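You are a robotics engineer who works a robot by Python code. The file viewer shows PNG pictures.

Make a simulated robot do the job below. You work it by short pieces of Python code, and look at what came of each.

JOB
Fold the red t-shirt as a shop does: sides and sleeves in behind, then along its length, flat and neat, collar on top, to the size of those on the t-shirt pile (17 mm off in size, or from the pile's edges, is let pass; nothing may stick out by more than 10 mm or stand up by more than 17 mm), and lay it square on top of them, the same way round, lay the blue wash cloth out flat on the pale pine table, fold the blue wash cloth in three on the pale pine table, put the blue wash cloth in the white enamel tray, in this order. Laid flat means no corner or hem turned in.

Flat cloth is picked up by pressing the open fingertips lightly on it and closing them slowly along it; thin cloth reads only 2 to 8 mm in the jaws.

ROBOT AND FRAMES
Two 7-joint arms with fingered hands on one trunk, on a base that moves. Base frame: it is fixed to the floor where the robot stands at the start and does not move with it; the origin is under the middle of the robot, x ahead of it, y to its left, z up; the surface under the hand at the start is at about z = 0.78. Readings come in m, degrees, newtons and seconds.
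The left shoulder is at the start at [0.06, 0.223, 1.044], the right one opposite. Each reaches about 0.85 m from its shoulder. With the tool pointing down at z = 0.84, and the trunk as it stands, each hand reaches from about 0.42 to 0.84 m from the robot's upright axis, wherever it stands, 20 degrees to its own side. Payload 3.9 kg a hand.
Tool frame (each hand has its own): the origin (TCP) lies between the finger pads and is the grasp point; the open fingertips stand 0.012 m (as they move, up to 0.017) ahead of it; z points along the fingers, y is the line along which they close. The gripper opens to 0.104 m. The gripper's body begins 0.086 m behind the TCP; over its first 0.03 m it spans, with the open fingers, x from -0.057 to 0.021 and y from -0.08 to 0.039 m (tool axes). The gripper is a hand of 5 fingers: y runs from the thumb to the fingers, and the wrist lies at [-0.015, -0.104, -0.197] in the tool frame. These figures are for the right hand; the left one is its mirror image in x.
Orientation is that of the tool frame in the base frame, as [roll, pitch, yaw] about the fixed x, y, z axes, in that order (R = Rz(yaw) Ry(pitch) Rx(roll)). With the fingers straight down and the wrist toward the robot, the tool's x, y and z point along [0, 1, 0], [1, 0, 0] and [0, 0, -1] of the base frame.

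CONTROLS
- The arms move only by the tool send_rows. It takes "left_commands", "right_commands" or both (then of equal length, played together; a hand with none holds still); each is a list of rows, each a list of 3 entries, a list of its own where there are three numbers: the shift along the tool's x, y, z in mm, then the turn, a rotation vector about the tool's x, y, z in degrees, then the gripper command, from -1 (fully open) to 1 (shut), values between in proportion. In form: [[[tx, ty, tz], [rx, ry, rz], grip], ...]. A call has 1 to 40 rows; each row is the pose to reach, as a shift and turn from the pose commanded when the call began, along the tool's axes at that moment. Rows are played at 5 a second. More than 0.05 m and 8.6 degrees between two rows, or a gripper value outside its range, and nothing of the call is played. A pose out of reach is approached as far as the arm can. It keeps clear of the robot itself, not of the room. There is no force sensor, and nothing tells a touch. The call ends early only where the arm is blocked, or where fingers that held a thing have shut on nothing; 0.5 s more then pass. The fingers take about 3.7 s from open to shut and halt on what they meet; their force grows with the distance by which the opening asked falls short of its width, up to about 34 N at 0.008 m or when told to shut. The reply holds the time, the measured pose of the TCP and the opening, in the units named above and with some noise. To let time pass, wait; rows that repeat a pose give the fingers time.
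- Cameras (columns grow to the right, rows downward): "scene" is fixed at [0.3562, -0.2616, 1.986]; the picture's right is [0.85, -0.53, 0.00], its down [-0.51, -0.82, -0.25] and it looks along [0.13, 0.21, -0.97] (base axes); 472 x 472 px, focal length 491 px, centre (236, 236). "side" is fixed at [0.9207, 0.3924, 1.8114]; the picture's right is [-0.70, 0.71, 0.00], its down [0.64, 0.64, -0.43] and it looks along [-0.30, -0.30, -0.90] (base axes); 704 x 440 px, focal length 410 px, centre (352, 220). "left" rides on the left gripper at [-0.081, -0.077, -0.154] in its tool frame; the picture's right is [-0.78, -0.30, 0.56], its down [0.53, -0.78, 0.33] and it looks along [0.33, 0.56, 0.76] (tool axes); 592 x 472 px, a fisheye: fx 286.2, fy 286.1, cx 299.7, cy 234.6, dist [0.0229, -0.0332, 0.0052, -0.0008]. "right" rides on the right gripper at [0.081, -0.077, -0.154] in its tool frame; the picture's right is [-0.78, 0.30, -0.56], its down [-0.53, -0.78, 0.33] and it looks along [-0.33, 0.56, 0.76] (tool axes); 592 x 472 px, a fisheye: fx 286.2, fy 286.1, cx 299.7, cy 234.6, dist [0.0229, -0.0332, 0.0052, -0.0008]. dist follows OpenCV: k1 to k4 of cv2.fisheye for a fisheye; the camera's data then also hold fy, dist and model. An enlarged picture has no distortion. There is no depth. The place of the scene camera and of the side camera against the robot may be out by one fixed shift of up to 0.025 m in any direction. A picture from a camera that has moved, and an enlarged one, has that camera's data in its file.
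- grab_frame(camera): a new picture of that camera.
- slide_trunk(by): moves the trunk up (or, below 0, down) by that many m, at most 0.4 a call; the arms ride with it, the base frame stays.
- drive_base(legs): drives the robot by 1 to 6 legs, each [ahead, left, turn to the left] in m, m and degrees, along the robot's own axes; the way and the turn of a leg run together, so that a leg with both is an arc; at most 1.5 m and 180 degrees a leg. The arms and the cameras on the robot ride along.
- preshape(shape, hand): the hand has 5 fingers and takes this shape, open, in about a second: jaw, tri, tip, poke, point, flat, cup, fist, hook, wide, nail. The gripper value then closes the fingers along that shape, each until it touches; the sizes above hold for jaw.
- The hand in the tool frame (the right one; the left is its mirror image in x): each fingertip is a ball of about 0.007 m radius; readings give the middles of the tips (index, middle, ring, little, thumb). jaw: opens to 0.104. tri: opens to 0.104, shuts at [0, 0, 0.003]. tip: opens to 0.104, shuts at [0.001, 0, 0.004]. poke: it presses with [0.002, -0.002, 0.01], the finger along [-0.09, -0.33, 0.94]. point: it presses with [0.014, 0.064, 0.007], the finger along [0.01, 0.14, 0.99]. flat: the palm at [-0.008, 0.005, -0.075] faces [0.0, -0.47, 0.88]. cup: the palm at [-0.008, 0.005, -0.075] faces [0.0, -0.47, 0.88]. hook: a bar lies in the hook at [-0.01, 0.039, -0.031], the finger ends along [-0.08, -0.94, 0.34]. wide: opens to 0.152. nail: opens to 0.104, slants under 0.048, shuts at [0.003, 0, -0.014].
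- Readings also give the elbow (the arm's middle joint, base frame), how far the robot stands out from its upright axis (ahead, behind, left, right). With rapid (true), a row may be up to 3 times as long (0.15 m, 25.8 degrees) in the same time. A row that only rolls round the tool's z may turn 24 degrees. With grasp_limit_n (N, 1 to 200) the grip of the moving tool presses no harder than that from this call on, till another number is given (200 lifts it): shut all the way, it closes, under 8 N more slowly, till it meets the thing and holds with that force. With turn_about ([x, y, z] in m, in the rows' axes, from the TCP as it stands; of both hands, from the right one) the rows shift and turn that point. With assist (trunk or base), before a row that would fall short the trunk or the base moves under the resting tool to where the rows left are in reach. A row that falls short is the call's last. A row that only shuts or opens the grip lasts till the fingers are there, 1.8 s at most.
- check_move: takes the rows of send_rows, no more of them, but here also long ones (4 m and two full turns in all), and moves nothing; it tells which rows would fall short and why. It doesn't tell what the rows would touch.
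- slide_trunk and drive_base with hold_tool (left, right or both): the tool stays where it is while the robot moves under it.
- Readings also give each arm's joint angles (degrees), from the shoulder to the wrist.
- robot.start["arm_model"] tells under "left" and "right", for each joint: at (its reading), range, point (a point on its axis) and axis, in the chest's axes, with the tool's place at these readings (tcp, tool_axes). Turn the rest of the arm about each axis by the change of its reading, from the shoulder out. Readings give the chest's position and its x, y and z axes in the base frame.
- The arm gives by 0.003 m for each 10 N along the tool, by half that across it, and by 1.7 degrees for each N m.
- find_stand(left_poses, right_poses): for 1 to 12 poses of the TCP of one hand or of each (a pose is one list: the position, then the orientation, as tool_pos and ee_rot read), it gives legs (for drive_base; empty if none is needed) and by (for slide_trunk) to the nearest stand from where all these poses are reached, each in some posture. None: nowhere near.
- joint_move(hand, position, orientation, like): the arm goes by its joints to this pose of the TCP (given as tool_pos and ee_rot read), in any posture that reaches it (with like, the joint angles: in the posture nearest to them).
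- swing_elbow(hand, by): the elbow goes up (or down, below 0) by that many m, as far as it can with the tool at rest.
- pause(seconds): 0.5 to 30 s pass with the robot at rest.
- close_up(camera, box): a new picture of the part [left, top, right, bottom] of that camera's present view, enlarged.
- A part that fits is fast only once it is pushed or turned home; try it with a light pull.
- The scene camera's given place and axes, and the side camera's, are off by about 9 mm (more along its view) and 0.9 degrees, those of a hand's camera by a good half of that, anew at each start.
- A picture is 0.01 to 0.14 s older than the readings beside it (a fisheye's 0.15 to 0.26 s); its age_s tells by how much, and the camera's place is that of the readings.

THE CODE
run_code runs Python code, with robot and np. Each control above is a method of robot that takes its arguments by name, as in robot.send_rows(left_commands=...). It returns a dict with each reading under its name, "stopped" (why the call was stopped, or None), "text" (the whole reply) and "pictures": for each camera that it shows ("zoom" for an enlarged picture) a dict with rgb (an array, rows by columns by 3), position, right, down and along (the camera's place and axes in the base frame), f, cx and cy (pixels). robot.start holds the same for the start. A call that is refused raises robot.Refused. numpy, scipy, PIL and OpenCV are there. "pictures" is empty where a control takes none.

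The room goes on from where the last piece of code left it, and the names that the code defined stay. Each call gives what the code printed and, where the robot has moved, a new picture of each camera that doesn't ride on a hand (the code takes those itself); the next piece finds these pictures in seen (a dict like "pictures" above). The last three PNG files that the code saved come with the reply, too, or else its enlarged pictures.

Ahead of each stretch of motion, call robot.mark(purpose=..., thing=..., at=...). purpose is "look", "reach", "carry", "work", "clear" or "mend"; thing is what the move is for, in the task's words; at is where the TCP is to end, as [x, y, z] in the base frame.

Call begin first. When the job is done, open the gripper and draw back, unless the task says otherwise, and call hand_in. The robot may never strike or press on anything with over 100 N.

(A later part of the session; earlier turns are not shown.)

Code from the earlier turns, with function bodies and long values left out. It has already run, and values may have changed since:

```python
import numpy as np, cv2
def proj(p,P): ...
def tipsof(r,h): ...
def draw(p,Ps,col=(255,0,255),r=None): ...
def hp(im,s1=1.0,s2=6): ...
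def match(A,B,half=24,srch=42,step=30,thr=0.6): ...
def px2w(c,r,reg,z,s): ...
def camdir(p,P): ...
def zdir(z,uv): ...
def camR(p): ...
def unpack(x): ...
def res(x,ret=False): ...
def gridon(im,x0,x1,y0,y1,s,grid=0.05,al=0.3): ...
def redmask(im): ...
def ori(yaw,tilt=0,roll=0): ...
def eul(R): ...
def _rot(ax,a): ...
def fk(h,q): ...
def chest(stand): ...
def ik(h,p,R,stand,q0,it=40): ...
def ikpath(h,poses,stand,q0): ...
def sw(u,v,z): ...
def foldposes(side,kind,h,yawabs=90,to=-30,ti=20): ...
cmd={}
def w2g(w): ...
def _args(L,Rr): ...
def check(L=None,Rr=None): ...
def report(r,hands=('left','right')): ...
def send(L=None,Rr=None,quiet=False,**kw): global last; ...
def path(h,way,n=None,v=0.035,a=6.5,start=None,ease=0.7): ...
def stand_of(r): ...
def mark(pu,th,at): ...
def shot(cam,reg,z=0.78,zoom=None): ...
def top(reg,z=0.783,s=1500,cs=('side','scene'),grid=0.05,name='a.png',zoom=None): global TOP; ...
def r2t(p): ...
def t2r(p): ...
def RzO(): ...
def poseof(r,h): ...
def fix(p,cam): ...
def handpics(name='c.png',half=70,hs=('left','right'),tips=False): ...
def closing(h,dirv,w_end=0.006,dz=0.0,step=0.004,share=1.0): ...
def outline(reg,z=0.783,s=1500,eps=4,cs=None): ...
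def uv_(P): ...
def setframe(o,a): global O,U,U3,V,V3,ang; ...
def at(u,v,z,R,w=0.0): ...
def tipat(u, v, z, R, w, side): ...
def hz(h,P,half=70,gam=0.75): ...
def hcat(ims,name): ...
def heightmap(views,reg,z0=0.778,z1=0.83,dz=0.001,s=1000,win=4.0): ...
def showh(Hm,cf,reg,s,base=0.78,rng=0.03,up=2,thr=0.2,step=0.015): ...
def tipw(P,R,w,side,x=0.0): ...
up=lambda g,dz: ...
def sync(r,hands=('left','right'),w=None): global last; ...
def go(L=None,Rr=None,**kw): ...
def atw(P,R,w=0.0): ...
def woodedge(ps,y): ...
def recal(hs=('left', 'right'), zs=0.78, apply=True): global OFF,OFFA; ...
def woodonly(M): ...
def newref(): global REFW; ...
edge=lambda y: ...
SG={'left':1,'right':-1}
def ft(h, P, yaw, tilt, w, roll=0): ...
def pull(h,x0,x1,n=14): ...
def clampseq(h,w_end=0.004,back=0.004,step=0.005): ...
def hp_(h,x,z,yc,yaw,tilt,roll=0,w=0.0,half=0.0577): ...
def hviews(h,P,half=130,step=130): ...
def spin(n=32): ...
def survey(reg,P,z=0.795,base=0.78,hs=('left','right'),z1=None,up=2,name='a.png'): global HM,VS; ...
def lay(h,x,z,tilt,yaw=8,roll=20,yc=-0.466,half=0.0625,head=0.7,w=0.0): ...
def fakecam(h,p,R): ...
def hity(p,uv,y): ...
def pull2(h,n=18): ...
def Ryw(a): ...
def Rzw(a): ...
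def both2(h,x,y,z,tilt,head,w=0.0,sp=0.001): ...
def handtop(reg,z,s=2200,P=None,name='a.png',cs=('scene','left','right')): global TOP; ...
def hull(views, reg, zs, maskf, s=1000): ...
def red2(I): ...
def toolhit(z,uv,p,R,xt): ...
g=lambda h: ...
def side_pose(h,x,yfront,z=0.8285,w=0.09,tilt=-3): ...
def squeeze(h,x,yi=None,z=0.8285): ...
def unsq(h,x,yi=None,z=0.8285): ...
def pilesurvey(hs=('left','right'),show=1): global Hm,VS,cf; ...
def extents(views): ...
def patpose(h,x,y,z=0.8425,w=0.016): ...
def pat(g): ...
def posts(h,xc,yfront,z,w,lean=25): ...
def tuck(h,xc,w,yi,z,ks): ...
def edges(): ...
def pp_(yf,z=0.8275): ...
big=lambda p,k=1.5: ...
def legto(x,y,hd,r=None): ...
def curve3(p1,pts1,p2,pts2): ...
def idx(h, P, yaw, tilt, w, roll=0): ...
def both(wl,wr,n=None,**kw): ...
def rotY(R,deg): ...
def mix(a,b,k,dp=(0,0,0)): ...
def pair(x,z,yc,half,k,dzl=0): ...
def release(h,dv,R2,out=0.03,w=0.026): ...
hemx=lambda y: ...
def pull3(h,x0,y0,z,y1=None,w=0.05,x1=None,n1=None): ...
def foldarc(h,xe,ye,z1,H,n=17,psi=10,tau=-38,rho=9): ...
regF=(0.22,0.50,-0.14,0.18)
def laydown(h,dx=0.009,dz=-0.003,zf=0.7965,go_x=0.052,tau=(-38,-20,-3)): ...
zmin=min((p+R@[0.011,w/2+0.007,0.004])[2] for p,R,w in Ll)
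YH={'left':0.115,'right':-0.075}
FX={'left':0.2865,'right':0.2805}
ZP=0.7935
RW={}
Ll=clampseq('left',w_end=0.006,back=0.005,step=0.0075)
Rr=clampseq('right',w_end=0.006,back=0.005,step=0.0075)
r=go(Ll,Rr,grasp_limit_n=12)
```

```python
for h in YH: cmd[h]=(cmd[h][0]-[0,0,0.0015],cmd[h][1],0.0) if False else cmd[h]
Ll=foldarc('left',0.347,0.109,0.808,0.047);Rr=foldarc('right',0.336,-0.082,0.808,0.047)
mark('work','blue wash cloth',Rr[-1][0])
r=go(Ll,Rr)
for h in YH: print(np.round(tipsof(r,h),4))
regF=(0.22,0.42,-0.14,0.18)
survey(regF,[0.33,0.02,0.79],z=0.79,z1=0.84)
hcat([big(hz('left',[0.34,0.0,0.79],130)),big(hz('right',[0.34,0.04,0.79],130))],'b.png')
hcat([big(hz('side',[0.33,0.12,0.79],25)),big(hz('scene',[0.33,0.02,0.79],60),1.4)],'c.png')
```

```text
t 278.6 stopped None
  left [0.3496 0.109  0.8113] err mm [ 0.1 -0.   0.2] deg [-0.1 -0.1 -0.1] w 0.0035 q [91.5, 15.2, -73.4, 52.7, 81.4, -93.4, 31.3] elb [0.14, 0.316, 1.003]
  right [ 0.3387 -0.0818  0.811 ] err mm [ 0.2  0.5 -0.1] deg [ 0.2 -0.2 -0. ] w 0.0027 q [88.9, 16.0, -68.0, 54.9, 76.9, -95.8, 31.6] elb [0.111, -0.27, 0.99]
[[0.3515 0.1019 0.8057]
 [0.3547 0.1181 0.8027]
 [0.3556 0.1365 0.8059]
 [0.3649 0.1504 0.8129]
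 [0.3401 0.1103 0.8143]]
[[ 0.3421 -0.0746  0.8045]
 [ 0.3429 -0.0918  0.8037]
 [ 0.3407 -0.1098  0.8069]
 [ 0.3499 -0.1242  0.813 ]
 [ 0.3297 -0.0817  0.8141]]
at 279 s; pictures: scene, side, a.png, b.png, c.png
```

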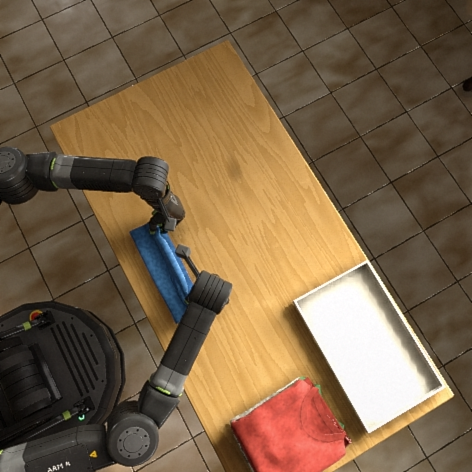

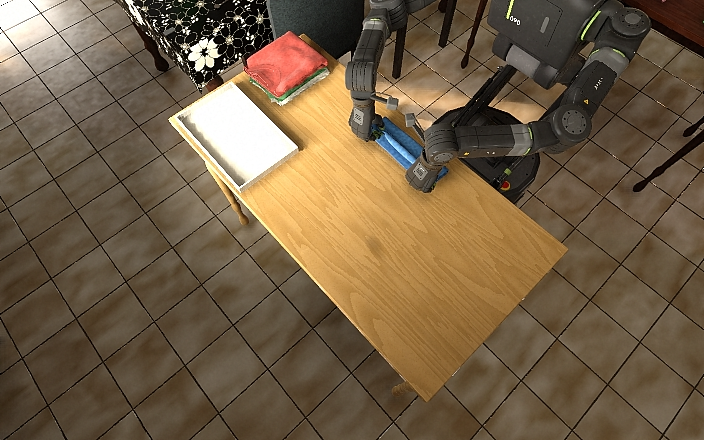

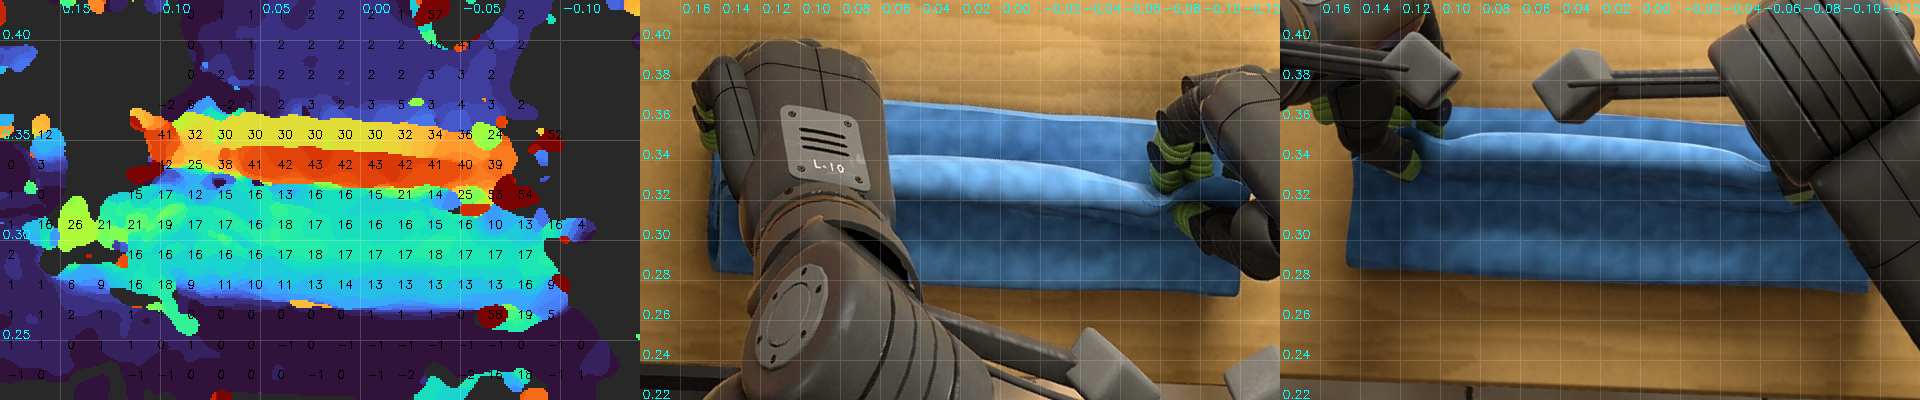

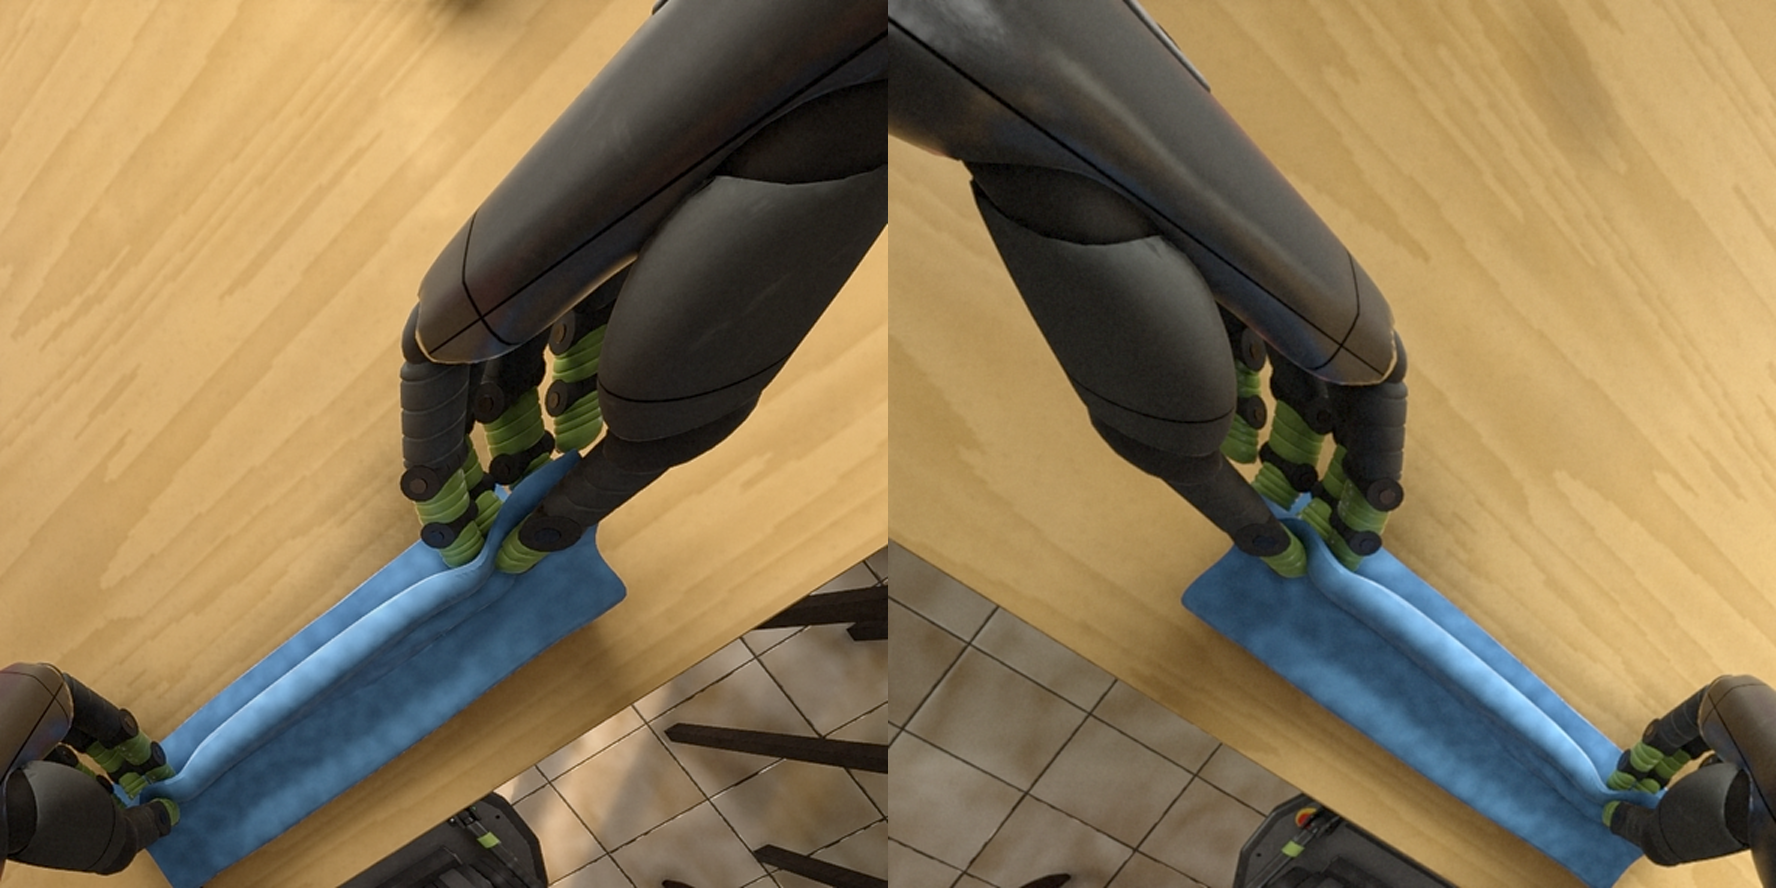

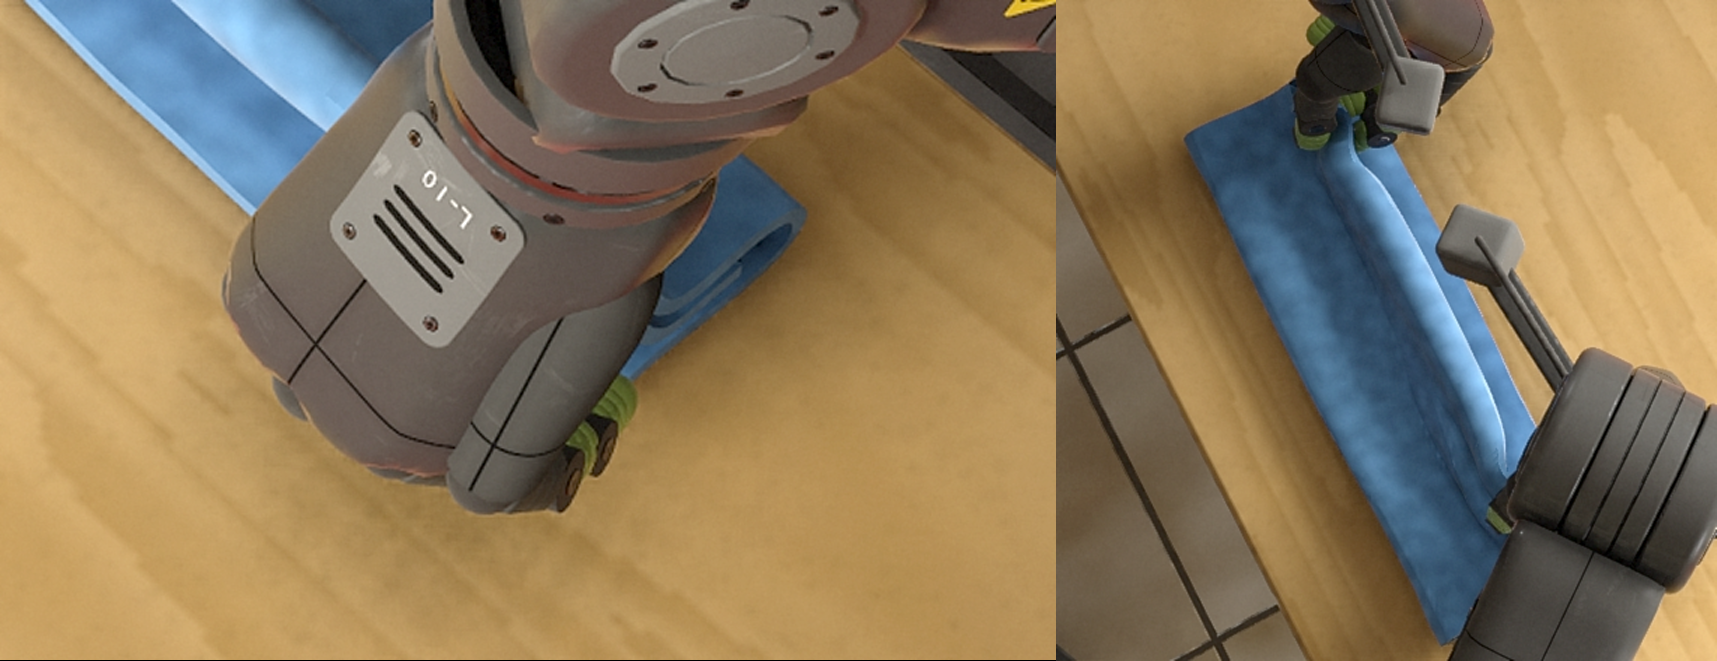

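```python
Ze=hz('side',[0.31,0.143,0.79],10)
im=draw(Ze,np.array([[x,0.146,0.7845] for x in (0.28,0.29,0.30,0.31,0.32,0.33,0.34)]))
Zq=hz('left',[0.345,0.0,0.81],55);Zp=hz('right',[0.35,0.03,0.81],55)
hcat([cv2.resize(im,None,fx=2,fy=2)],'a.png');hcat([big(Zq),big(Zp)],'b.png')
```

```text
at 279 s; pictures: a.png, b.png
```

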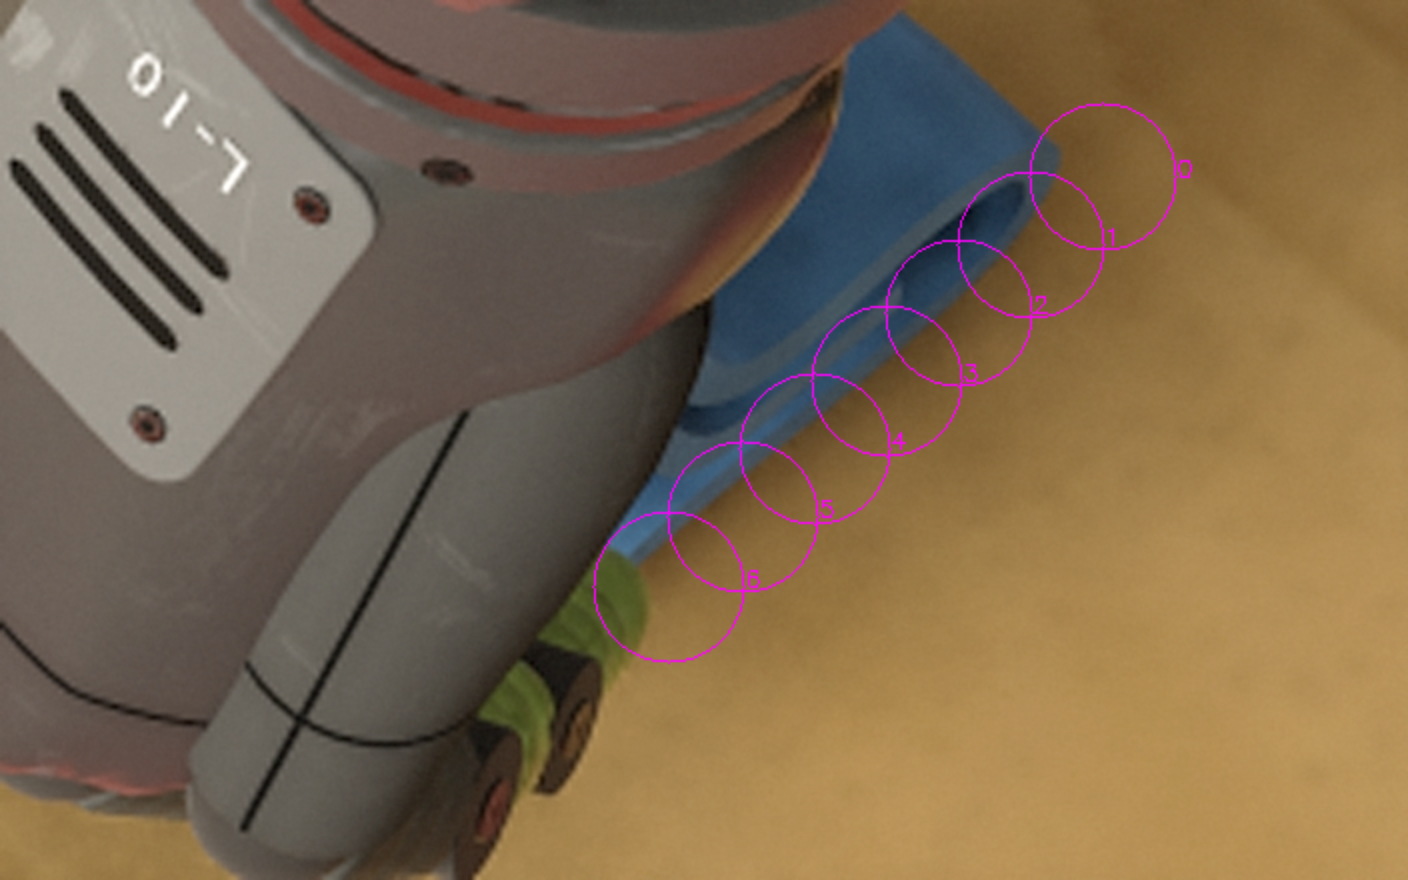

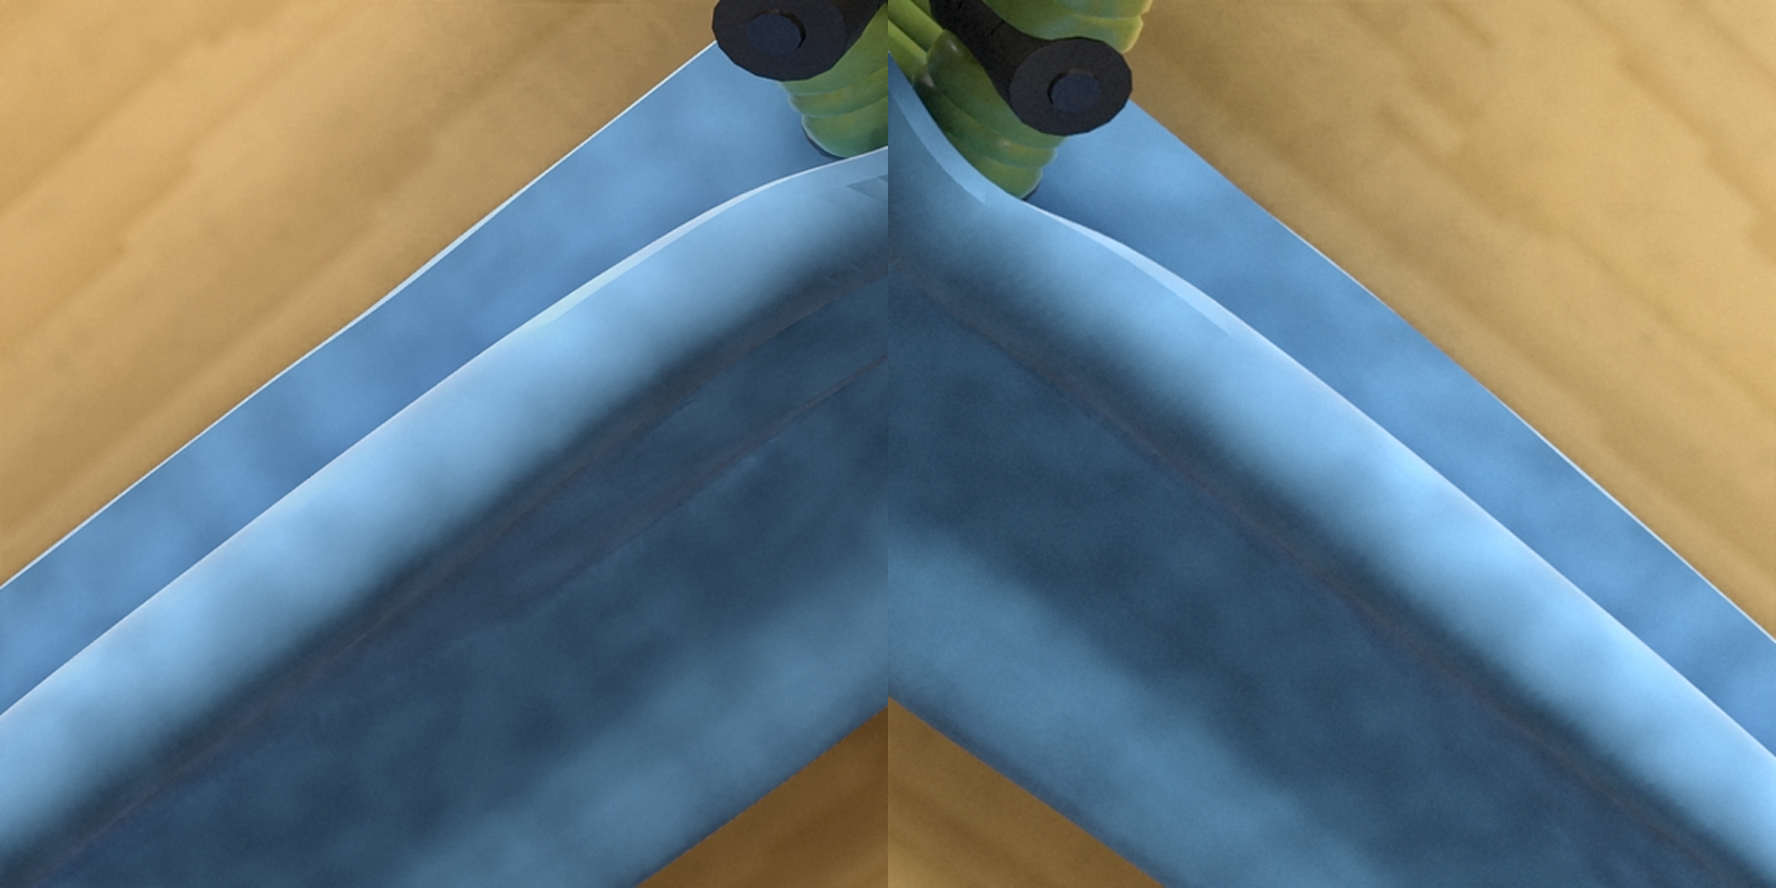

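```python
def pinchpose(h,x,y,z,tau,psi=10,rho=9):
    R=ori(-2.3-SG[h]*psi,tau,-SG[h]*rho);return (np.array([x,y,z])-R[:,2]*0.004,R,0.0)
DX={'left':0.0,'right':-0.0105};YP={'left':0.109,'right':-0.082}
def seq2(pts,n): return [path(h,[pinchpose(h,x+DX[h],YP[h],z,t) for x,z,t in pts],n=n) for h in('left','right')]
Ll,Rr=seq2([(0.330,0.836,-32),(0.306,0.852,-25),(0.298,0.849,-24),(0.299,0.841,-26)],9)
mark('mend','blue wash cloth',Rr[-1][0])
r=go(Ll,Rr)
Ze=hz('side',[0.30,0.143,0.80],14)
im=draw(Ze,np.array([[x,0.144,0.7845] for x in (0.27,0.29,0.31,0.37)]))
hcat([cv2.resize(im,None,fx=2,fy=2)],'a.png');hcat([big(hz('left',[0.31,0.0,0.80],130)),big(hz('right',[0.31,0.04,0.80],130))],'b.png')
top(regF,0.785,2200,grid=0.02,zoom=100,name='c.png');
```

```text
t 280.8 stopped None
  left [0.3004 0.1092 0.8448] err mm [-0.4 -0.   0.2] deg [-0.4 -0.2  0. ] w 0.0035 q [90.6, 29.4, -72.0, 85.9, 77.8, -89.0, 48.6] elb [0.116, 0.393, 1.003]
  right [ 0.2899 -0.0818  0.8446] err mm [-0.4  0.6  0. ] deg [ 0.1 -0.1 -0.1] w 0.0027 q [87.0, 29.7, -66.4, 87.0, 74.7, -92.6, 47.6] elb [0.08, -0.342, 0.986]
at 281 s; pictures: scene, side, a.png, b.png, c.png
```

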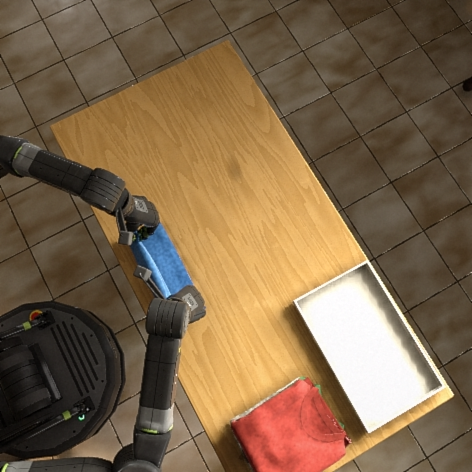

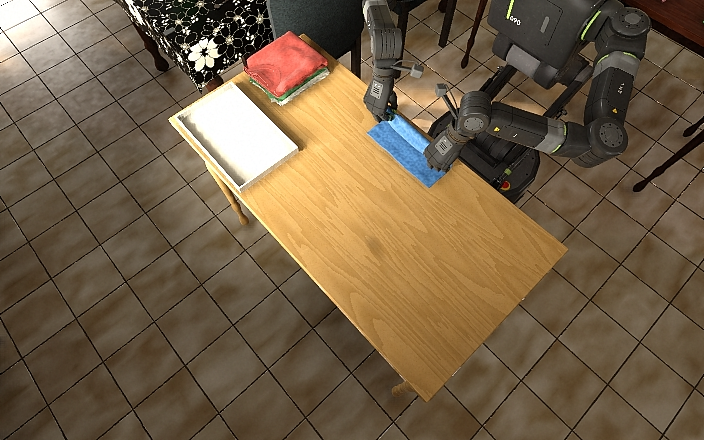

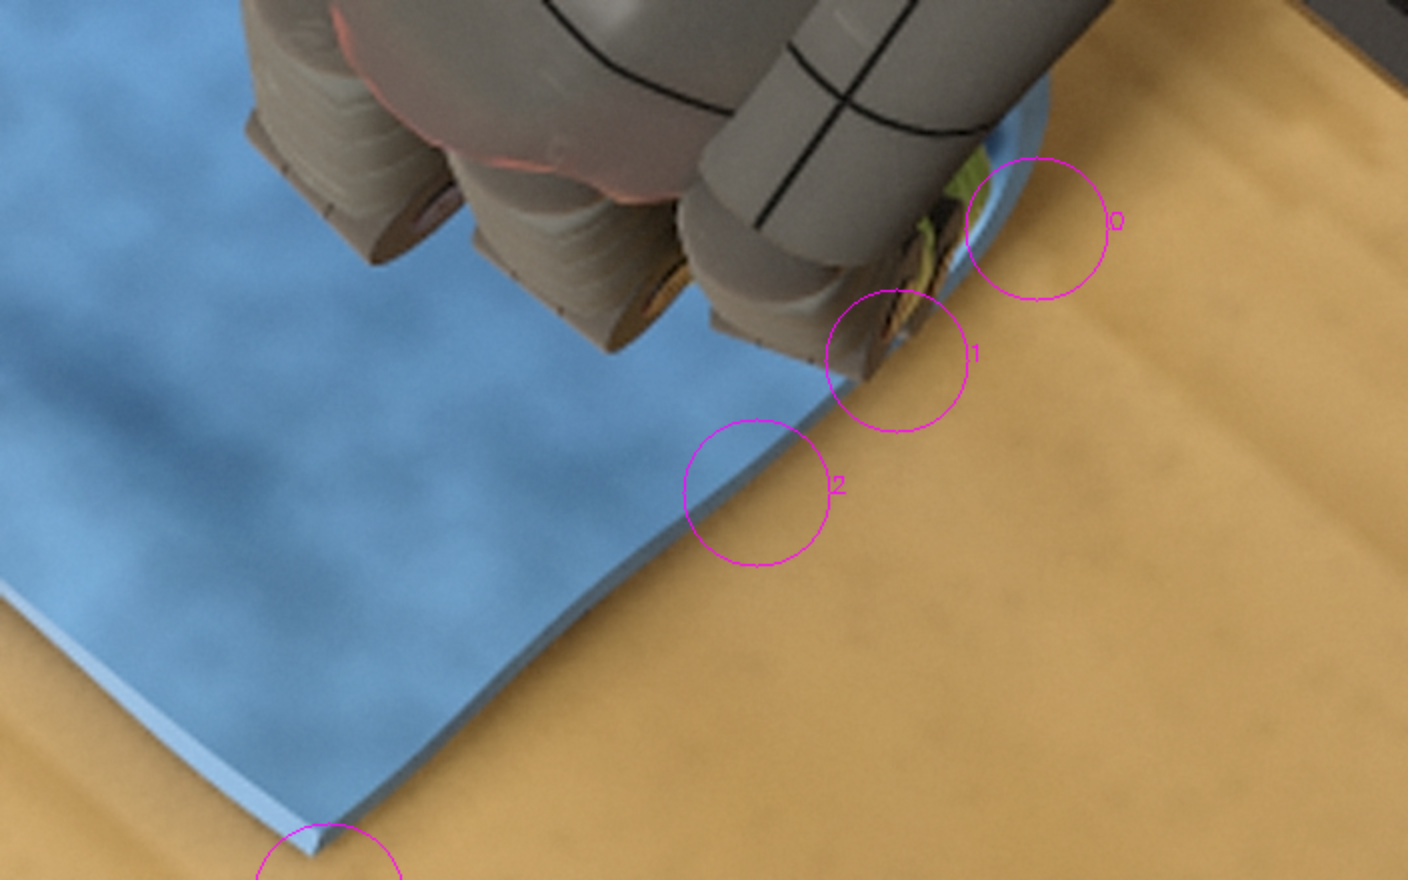

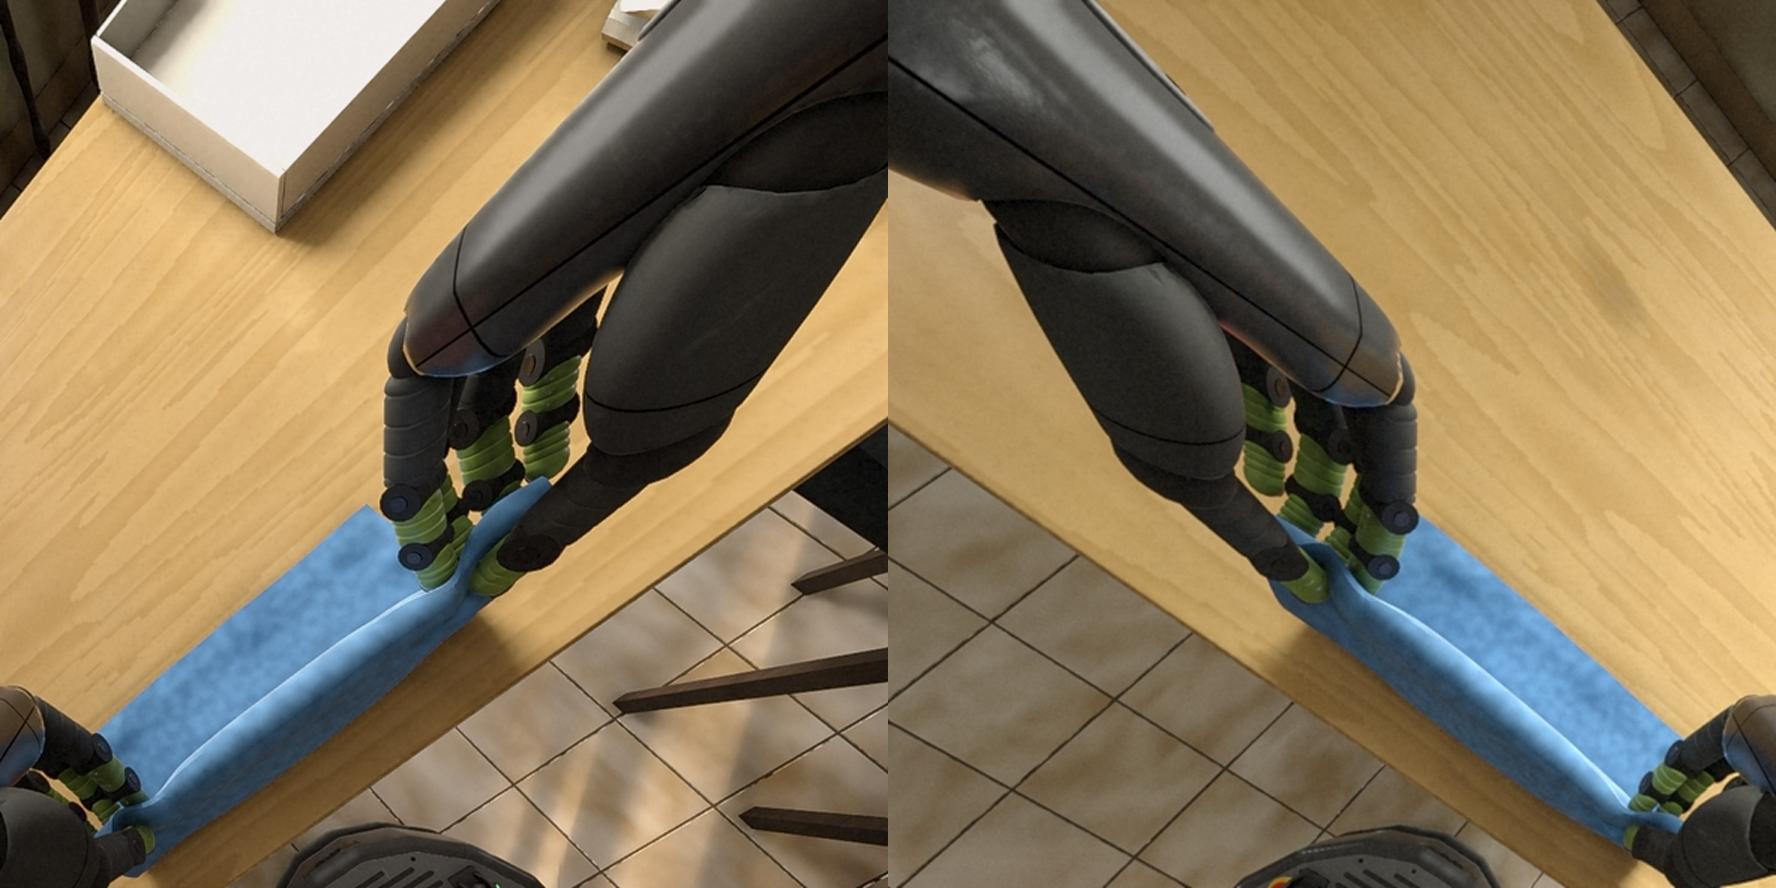

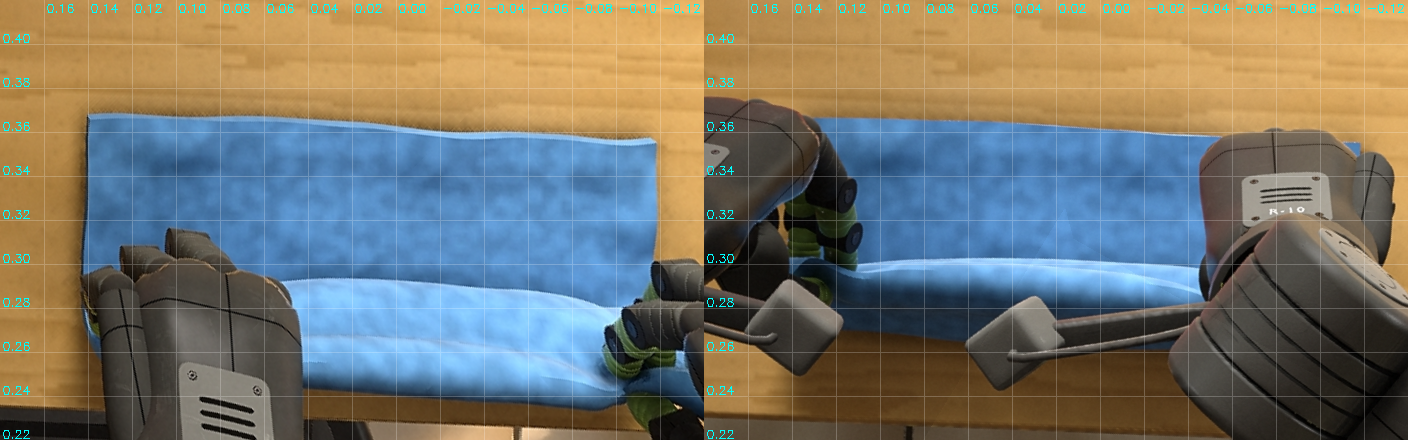

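```python
Ze=hz('side',[0.285,-0.03,0.795],24)
im=draw(Ze,np.array([[x,y,0.7845] for y in(0.02,-0.10) for x in (0.28,0.30)]))
hcat([cv2.resize(Ze['rgb'],None,fx=2,fy=2,interpolation=cv2.INTER_CUBIC)],'a.png');print(proj(Ze,np.array([[x,y,0.7845] for y in(0.02,-0.10) for x in (0.28,0.30)]))*2)
```

```text
[[1032.48148269  554.21790849]
 [ 950.63812939  626.73212777]
 [ 492.64292866  136.03402639]
 [ 410.66641358  204.4440611 ]]
at 281 s; pictures: a.png
```

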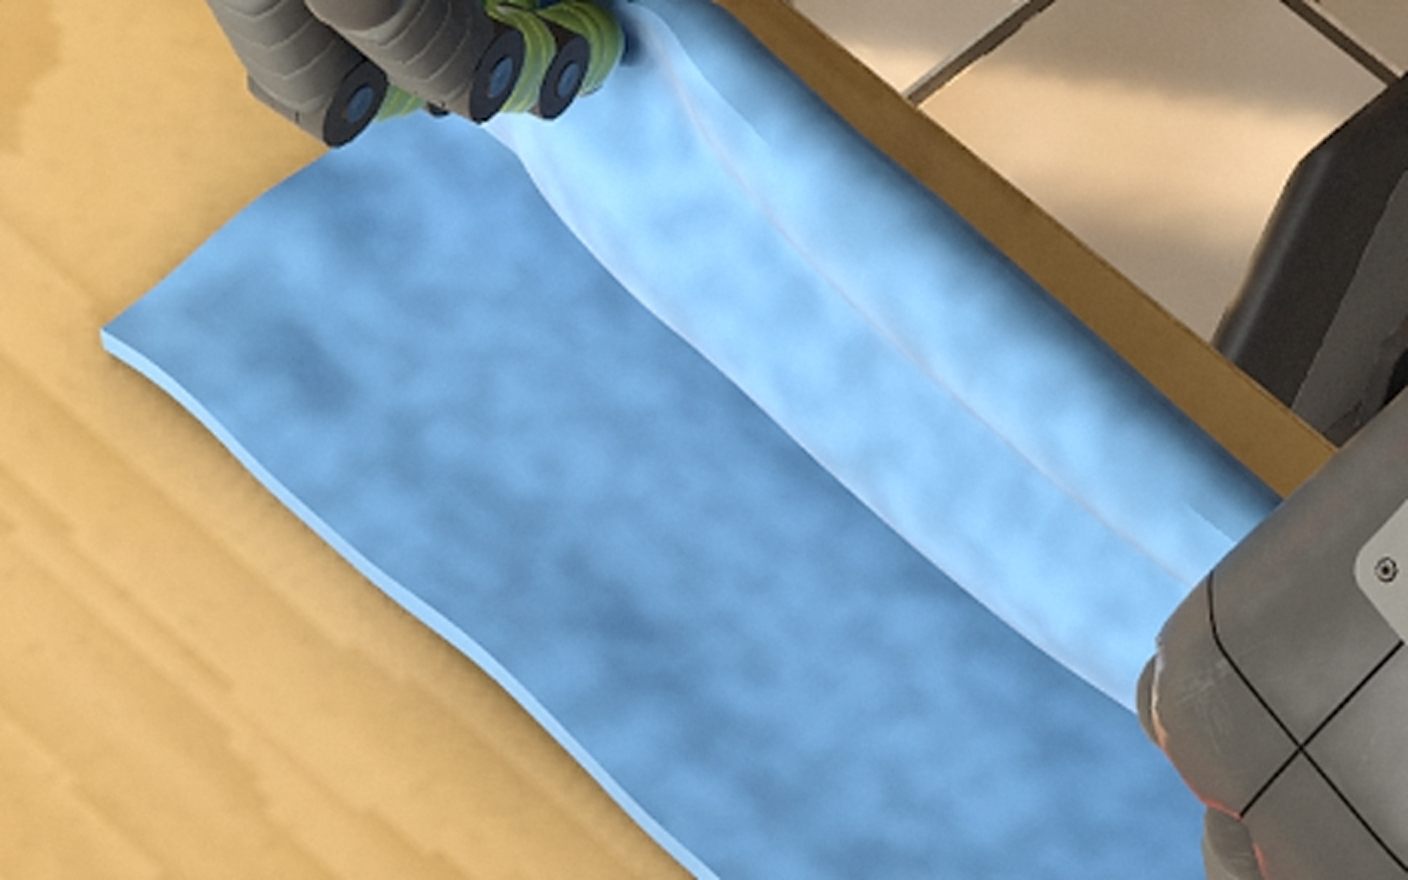

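```python
DX={'left':0.0,'right':-0.0095}
Ll,Rr=seq2([(0.308,0.831,-31),(0.328,0.818,-37),(0.346,0.808,-40)],7)
mark('work','blue wash cloth',Rr[-1][0])
r=go(Ll,Rr)
survey(regF,[0.33,0.02,0.79],z=0.79,z1=0.84)
Ze=hz('side',[0.31,0.143,0.79],10)
im=draw(Ze,np.array([[x,0.144,0.7845] for x in (0.27,0.29,0.31)]))
hcat([im],'b.png')
```

```text
t 282.8 stopped None
  left [0.3478 0.1085 0.8117] err mm [-0.8 -0.5  0.7] deg [-0.2 -0.   0.1] w 0.0031 q [91.9, 13.8, -73.7, 49.6, 82.4, -94.8, 30.2] elb [0.141, 0.308, 1.005]
  right [ 0.3389 -0.0819  0.8113] err mm [-0.2  0.4  0.3] deg [ 0.2 -0.1 -0.1] w 0.0027 q [89.8, 14.4, -68.9, 51.1, 78.1, -96.9, 30.2] elb [0.114, -0.261, 0.994]
at 283 s; pictures: scene, side, a.png, b.png
```

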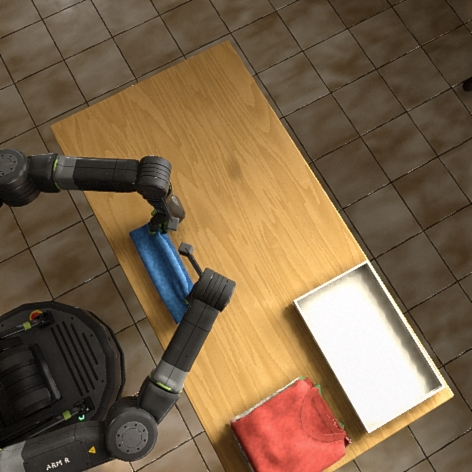

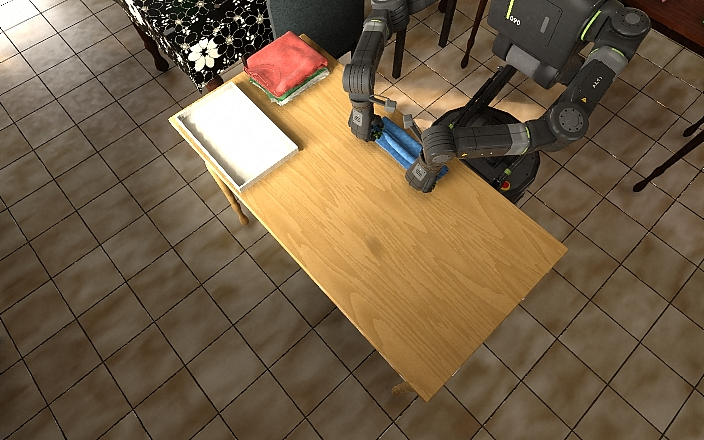

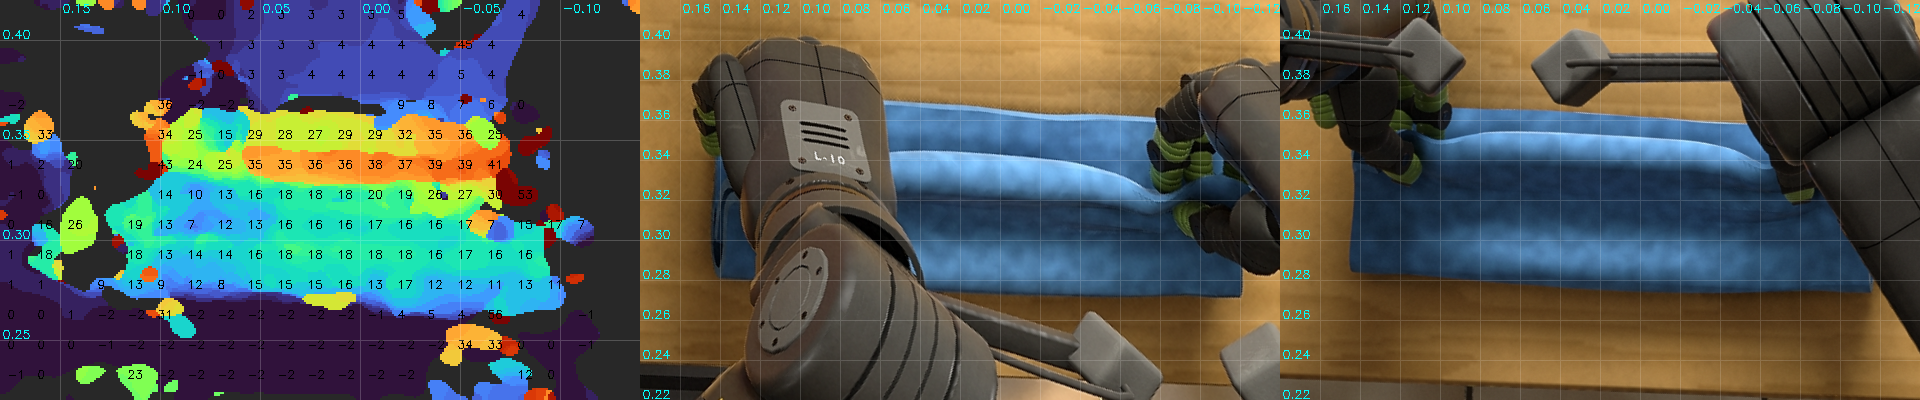

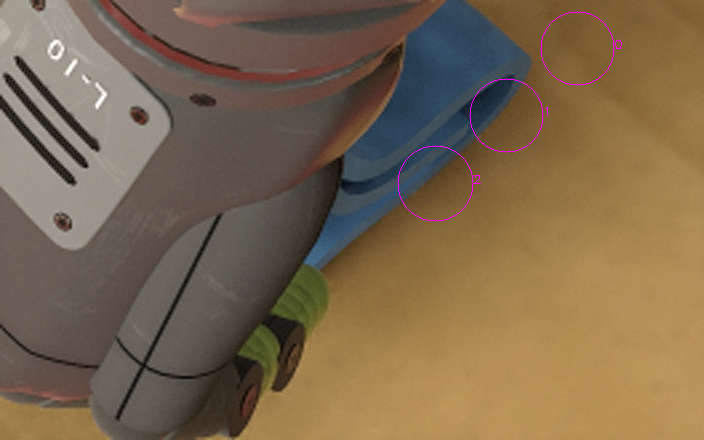

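```python
def laydown2(h,dx=0.006,dz=-0.005,zf=0.7965,go_x=0.040):
    p,R,_=cmd[h];g1=(p+[dx,0,dz],R,0.0);o=path(h,[g1],n=2)
    for ww in (0.013,0.02): o.append((g1[0]-R[:,1]*(ww-0.006)/2,R,ww))
    xm=SG[h]*0.011
    F=o[-1][0]+R@np.array([xm,0.017,0.0035]);zf=max(zf,F[2])
    ws=[tipw([F[0]+go_x*0.5,F[1],zf],ori(-2.3-SG[h]*12,-32,-SG[h]*7),0.02,1,xm),
        tipw([F[0]+go_x,F[1],zf+0.002],ori(-2.3-SG[h]*17,-22,-SG[h]*6),0.02,1,xm),
        tipw([F[0]+go_x+0.008,F[1]-SG[h]*0.006,zf+0.05],ori(-2.3-SG[h]*30,-8,-SG[h]*4),0.032,1,xm)]
    return o+path(h,ws,n=9,start=o[-1],a=7)
Ll=laydown2('left');Rr=laydown2('right')
for p,R,w in Ll: print((p+R@[0,-w/2-0.007,0.0035]).round(4),(p+R@[0.011,w/2+0.007,0.004]).round(4))
zmin=min((p+R@[0.011,w/2+0.007,0.004])[2] for p,R,w in Ll);assert zmin>0.794
mark('clear','blue wash cloth',Rr[-1][0])
r=go(Ll,Rr)
survey(regF,[0.33,0.02,0.79],z=0.795,z1=0.84)
hcat([big(hz('left',[0.32,0.0,0.79],130)),big(hz('right',[0.32,0.04,0.79],130))],'b.png')
hcat([big(hz('side',[0.325,0.13,0.79],16)),big(hz('scene',[0.32,0.02,0.79],60),1.4)],'c.png')
```

```text
[0.3441 0.1102 0.8104] [0.3555 0.1187 0.7997]
[0.3471 0.1102 0.8079] [0.3585 0.1187 0.7972]
[0.3396 0.1118 0.8143] [0.3607 0.1182 0.7953]
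[0.3344 0.1129 0.8188] [0.3607 0.1182 0.7953]
[0.3393 0.1133 0.8179] [0.3666 0.1182 0.7954]
[0.3479 0.1142 0.8163] [0.3769 0.1182 0.7958]
[0.3574 0.1156 0.8146] [0.3881 0.1182 0.7965]
[0.3662 0.1173 0.8131] [0.3983 0.1183 0.7974]
[0.3676 0.1192 0.8128] [0.402  0.1178 0.799 ]
[0.3666 0.1215 0.8193] [0.4043 0.1164 0.8068]
[0.3657 0.124  0.8315] [0.4065 0.1148 0.8208]
[0.365  0.1261 0.8454] [0.4082 0.1132 0.8366]
[0.3648 0.1272 0.8537] [0.409  0.1122 0.846 ]
t 285.9 stopped None
  left [0.3842 0.1147 0.854 ] err mm [-0.4 -0.3  0.1] deg [-0.   0.   0.1] w 0.0316 q [90.8, 28.3, -71.2, 76.7, 73.8, -73.0, 17.7] elb [0.118, 0.388, 1.006]
  right [ 0.3744 -0.0866  0.8541] err mm [0.3 0.1 0.2] deg [-0. -0.  0.] w 0.0335 q [88.1, 27.9, -66.5, 77.4, 70.7, -75.7, 17.0] elb [0.085, -0.333, 0.993]
at 286 s; pictures: scene, side, a.png, b.png, c.png
```

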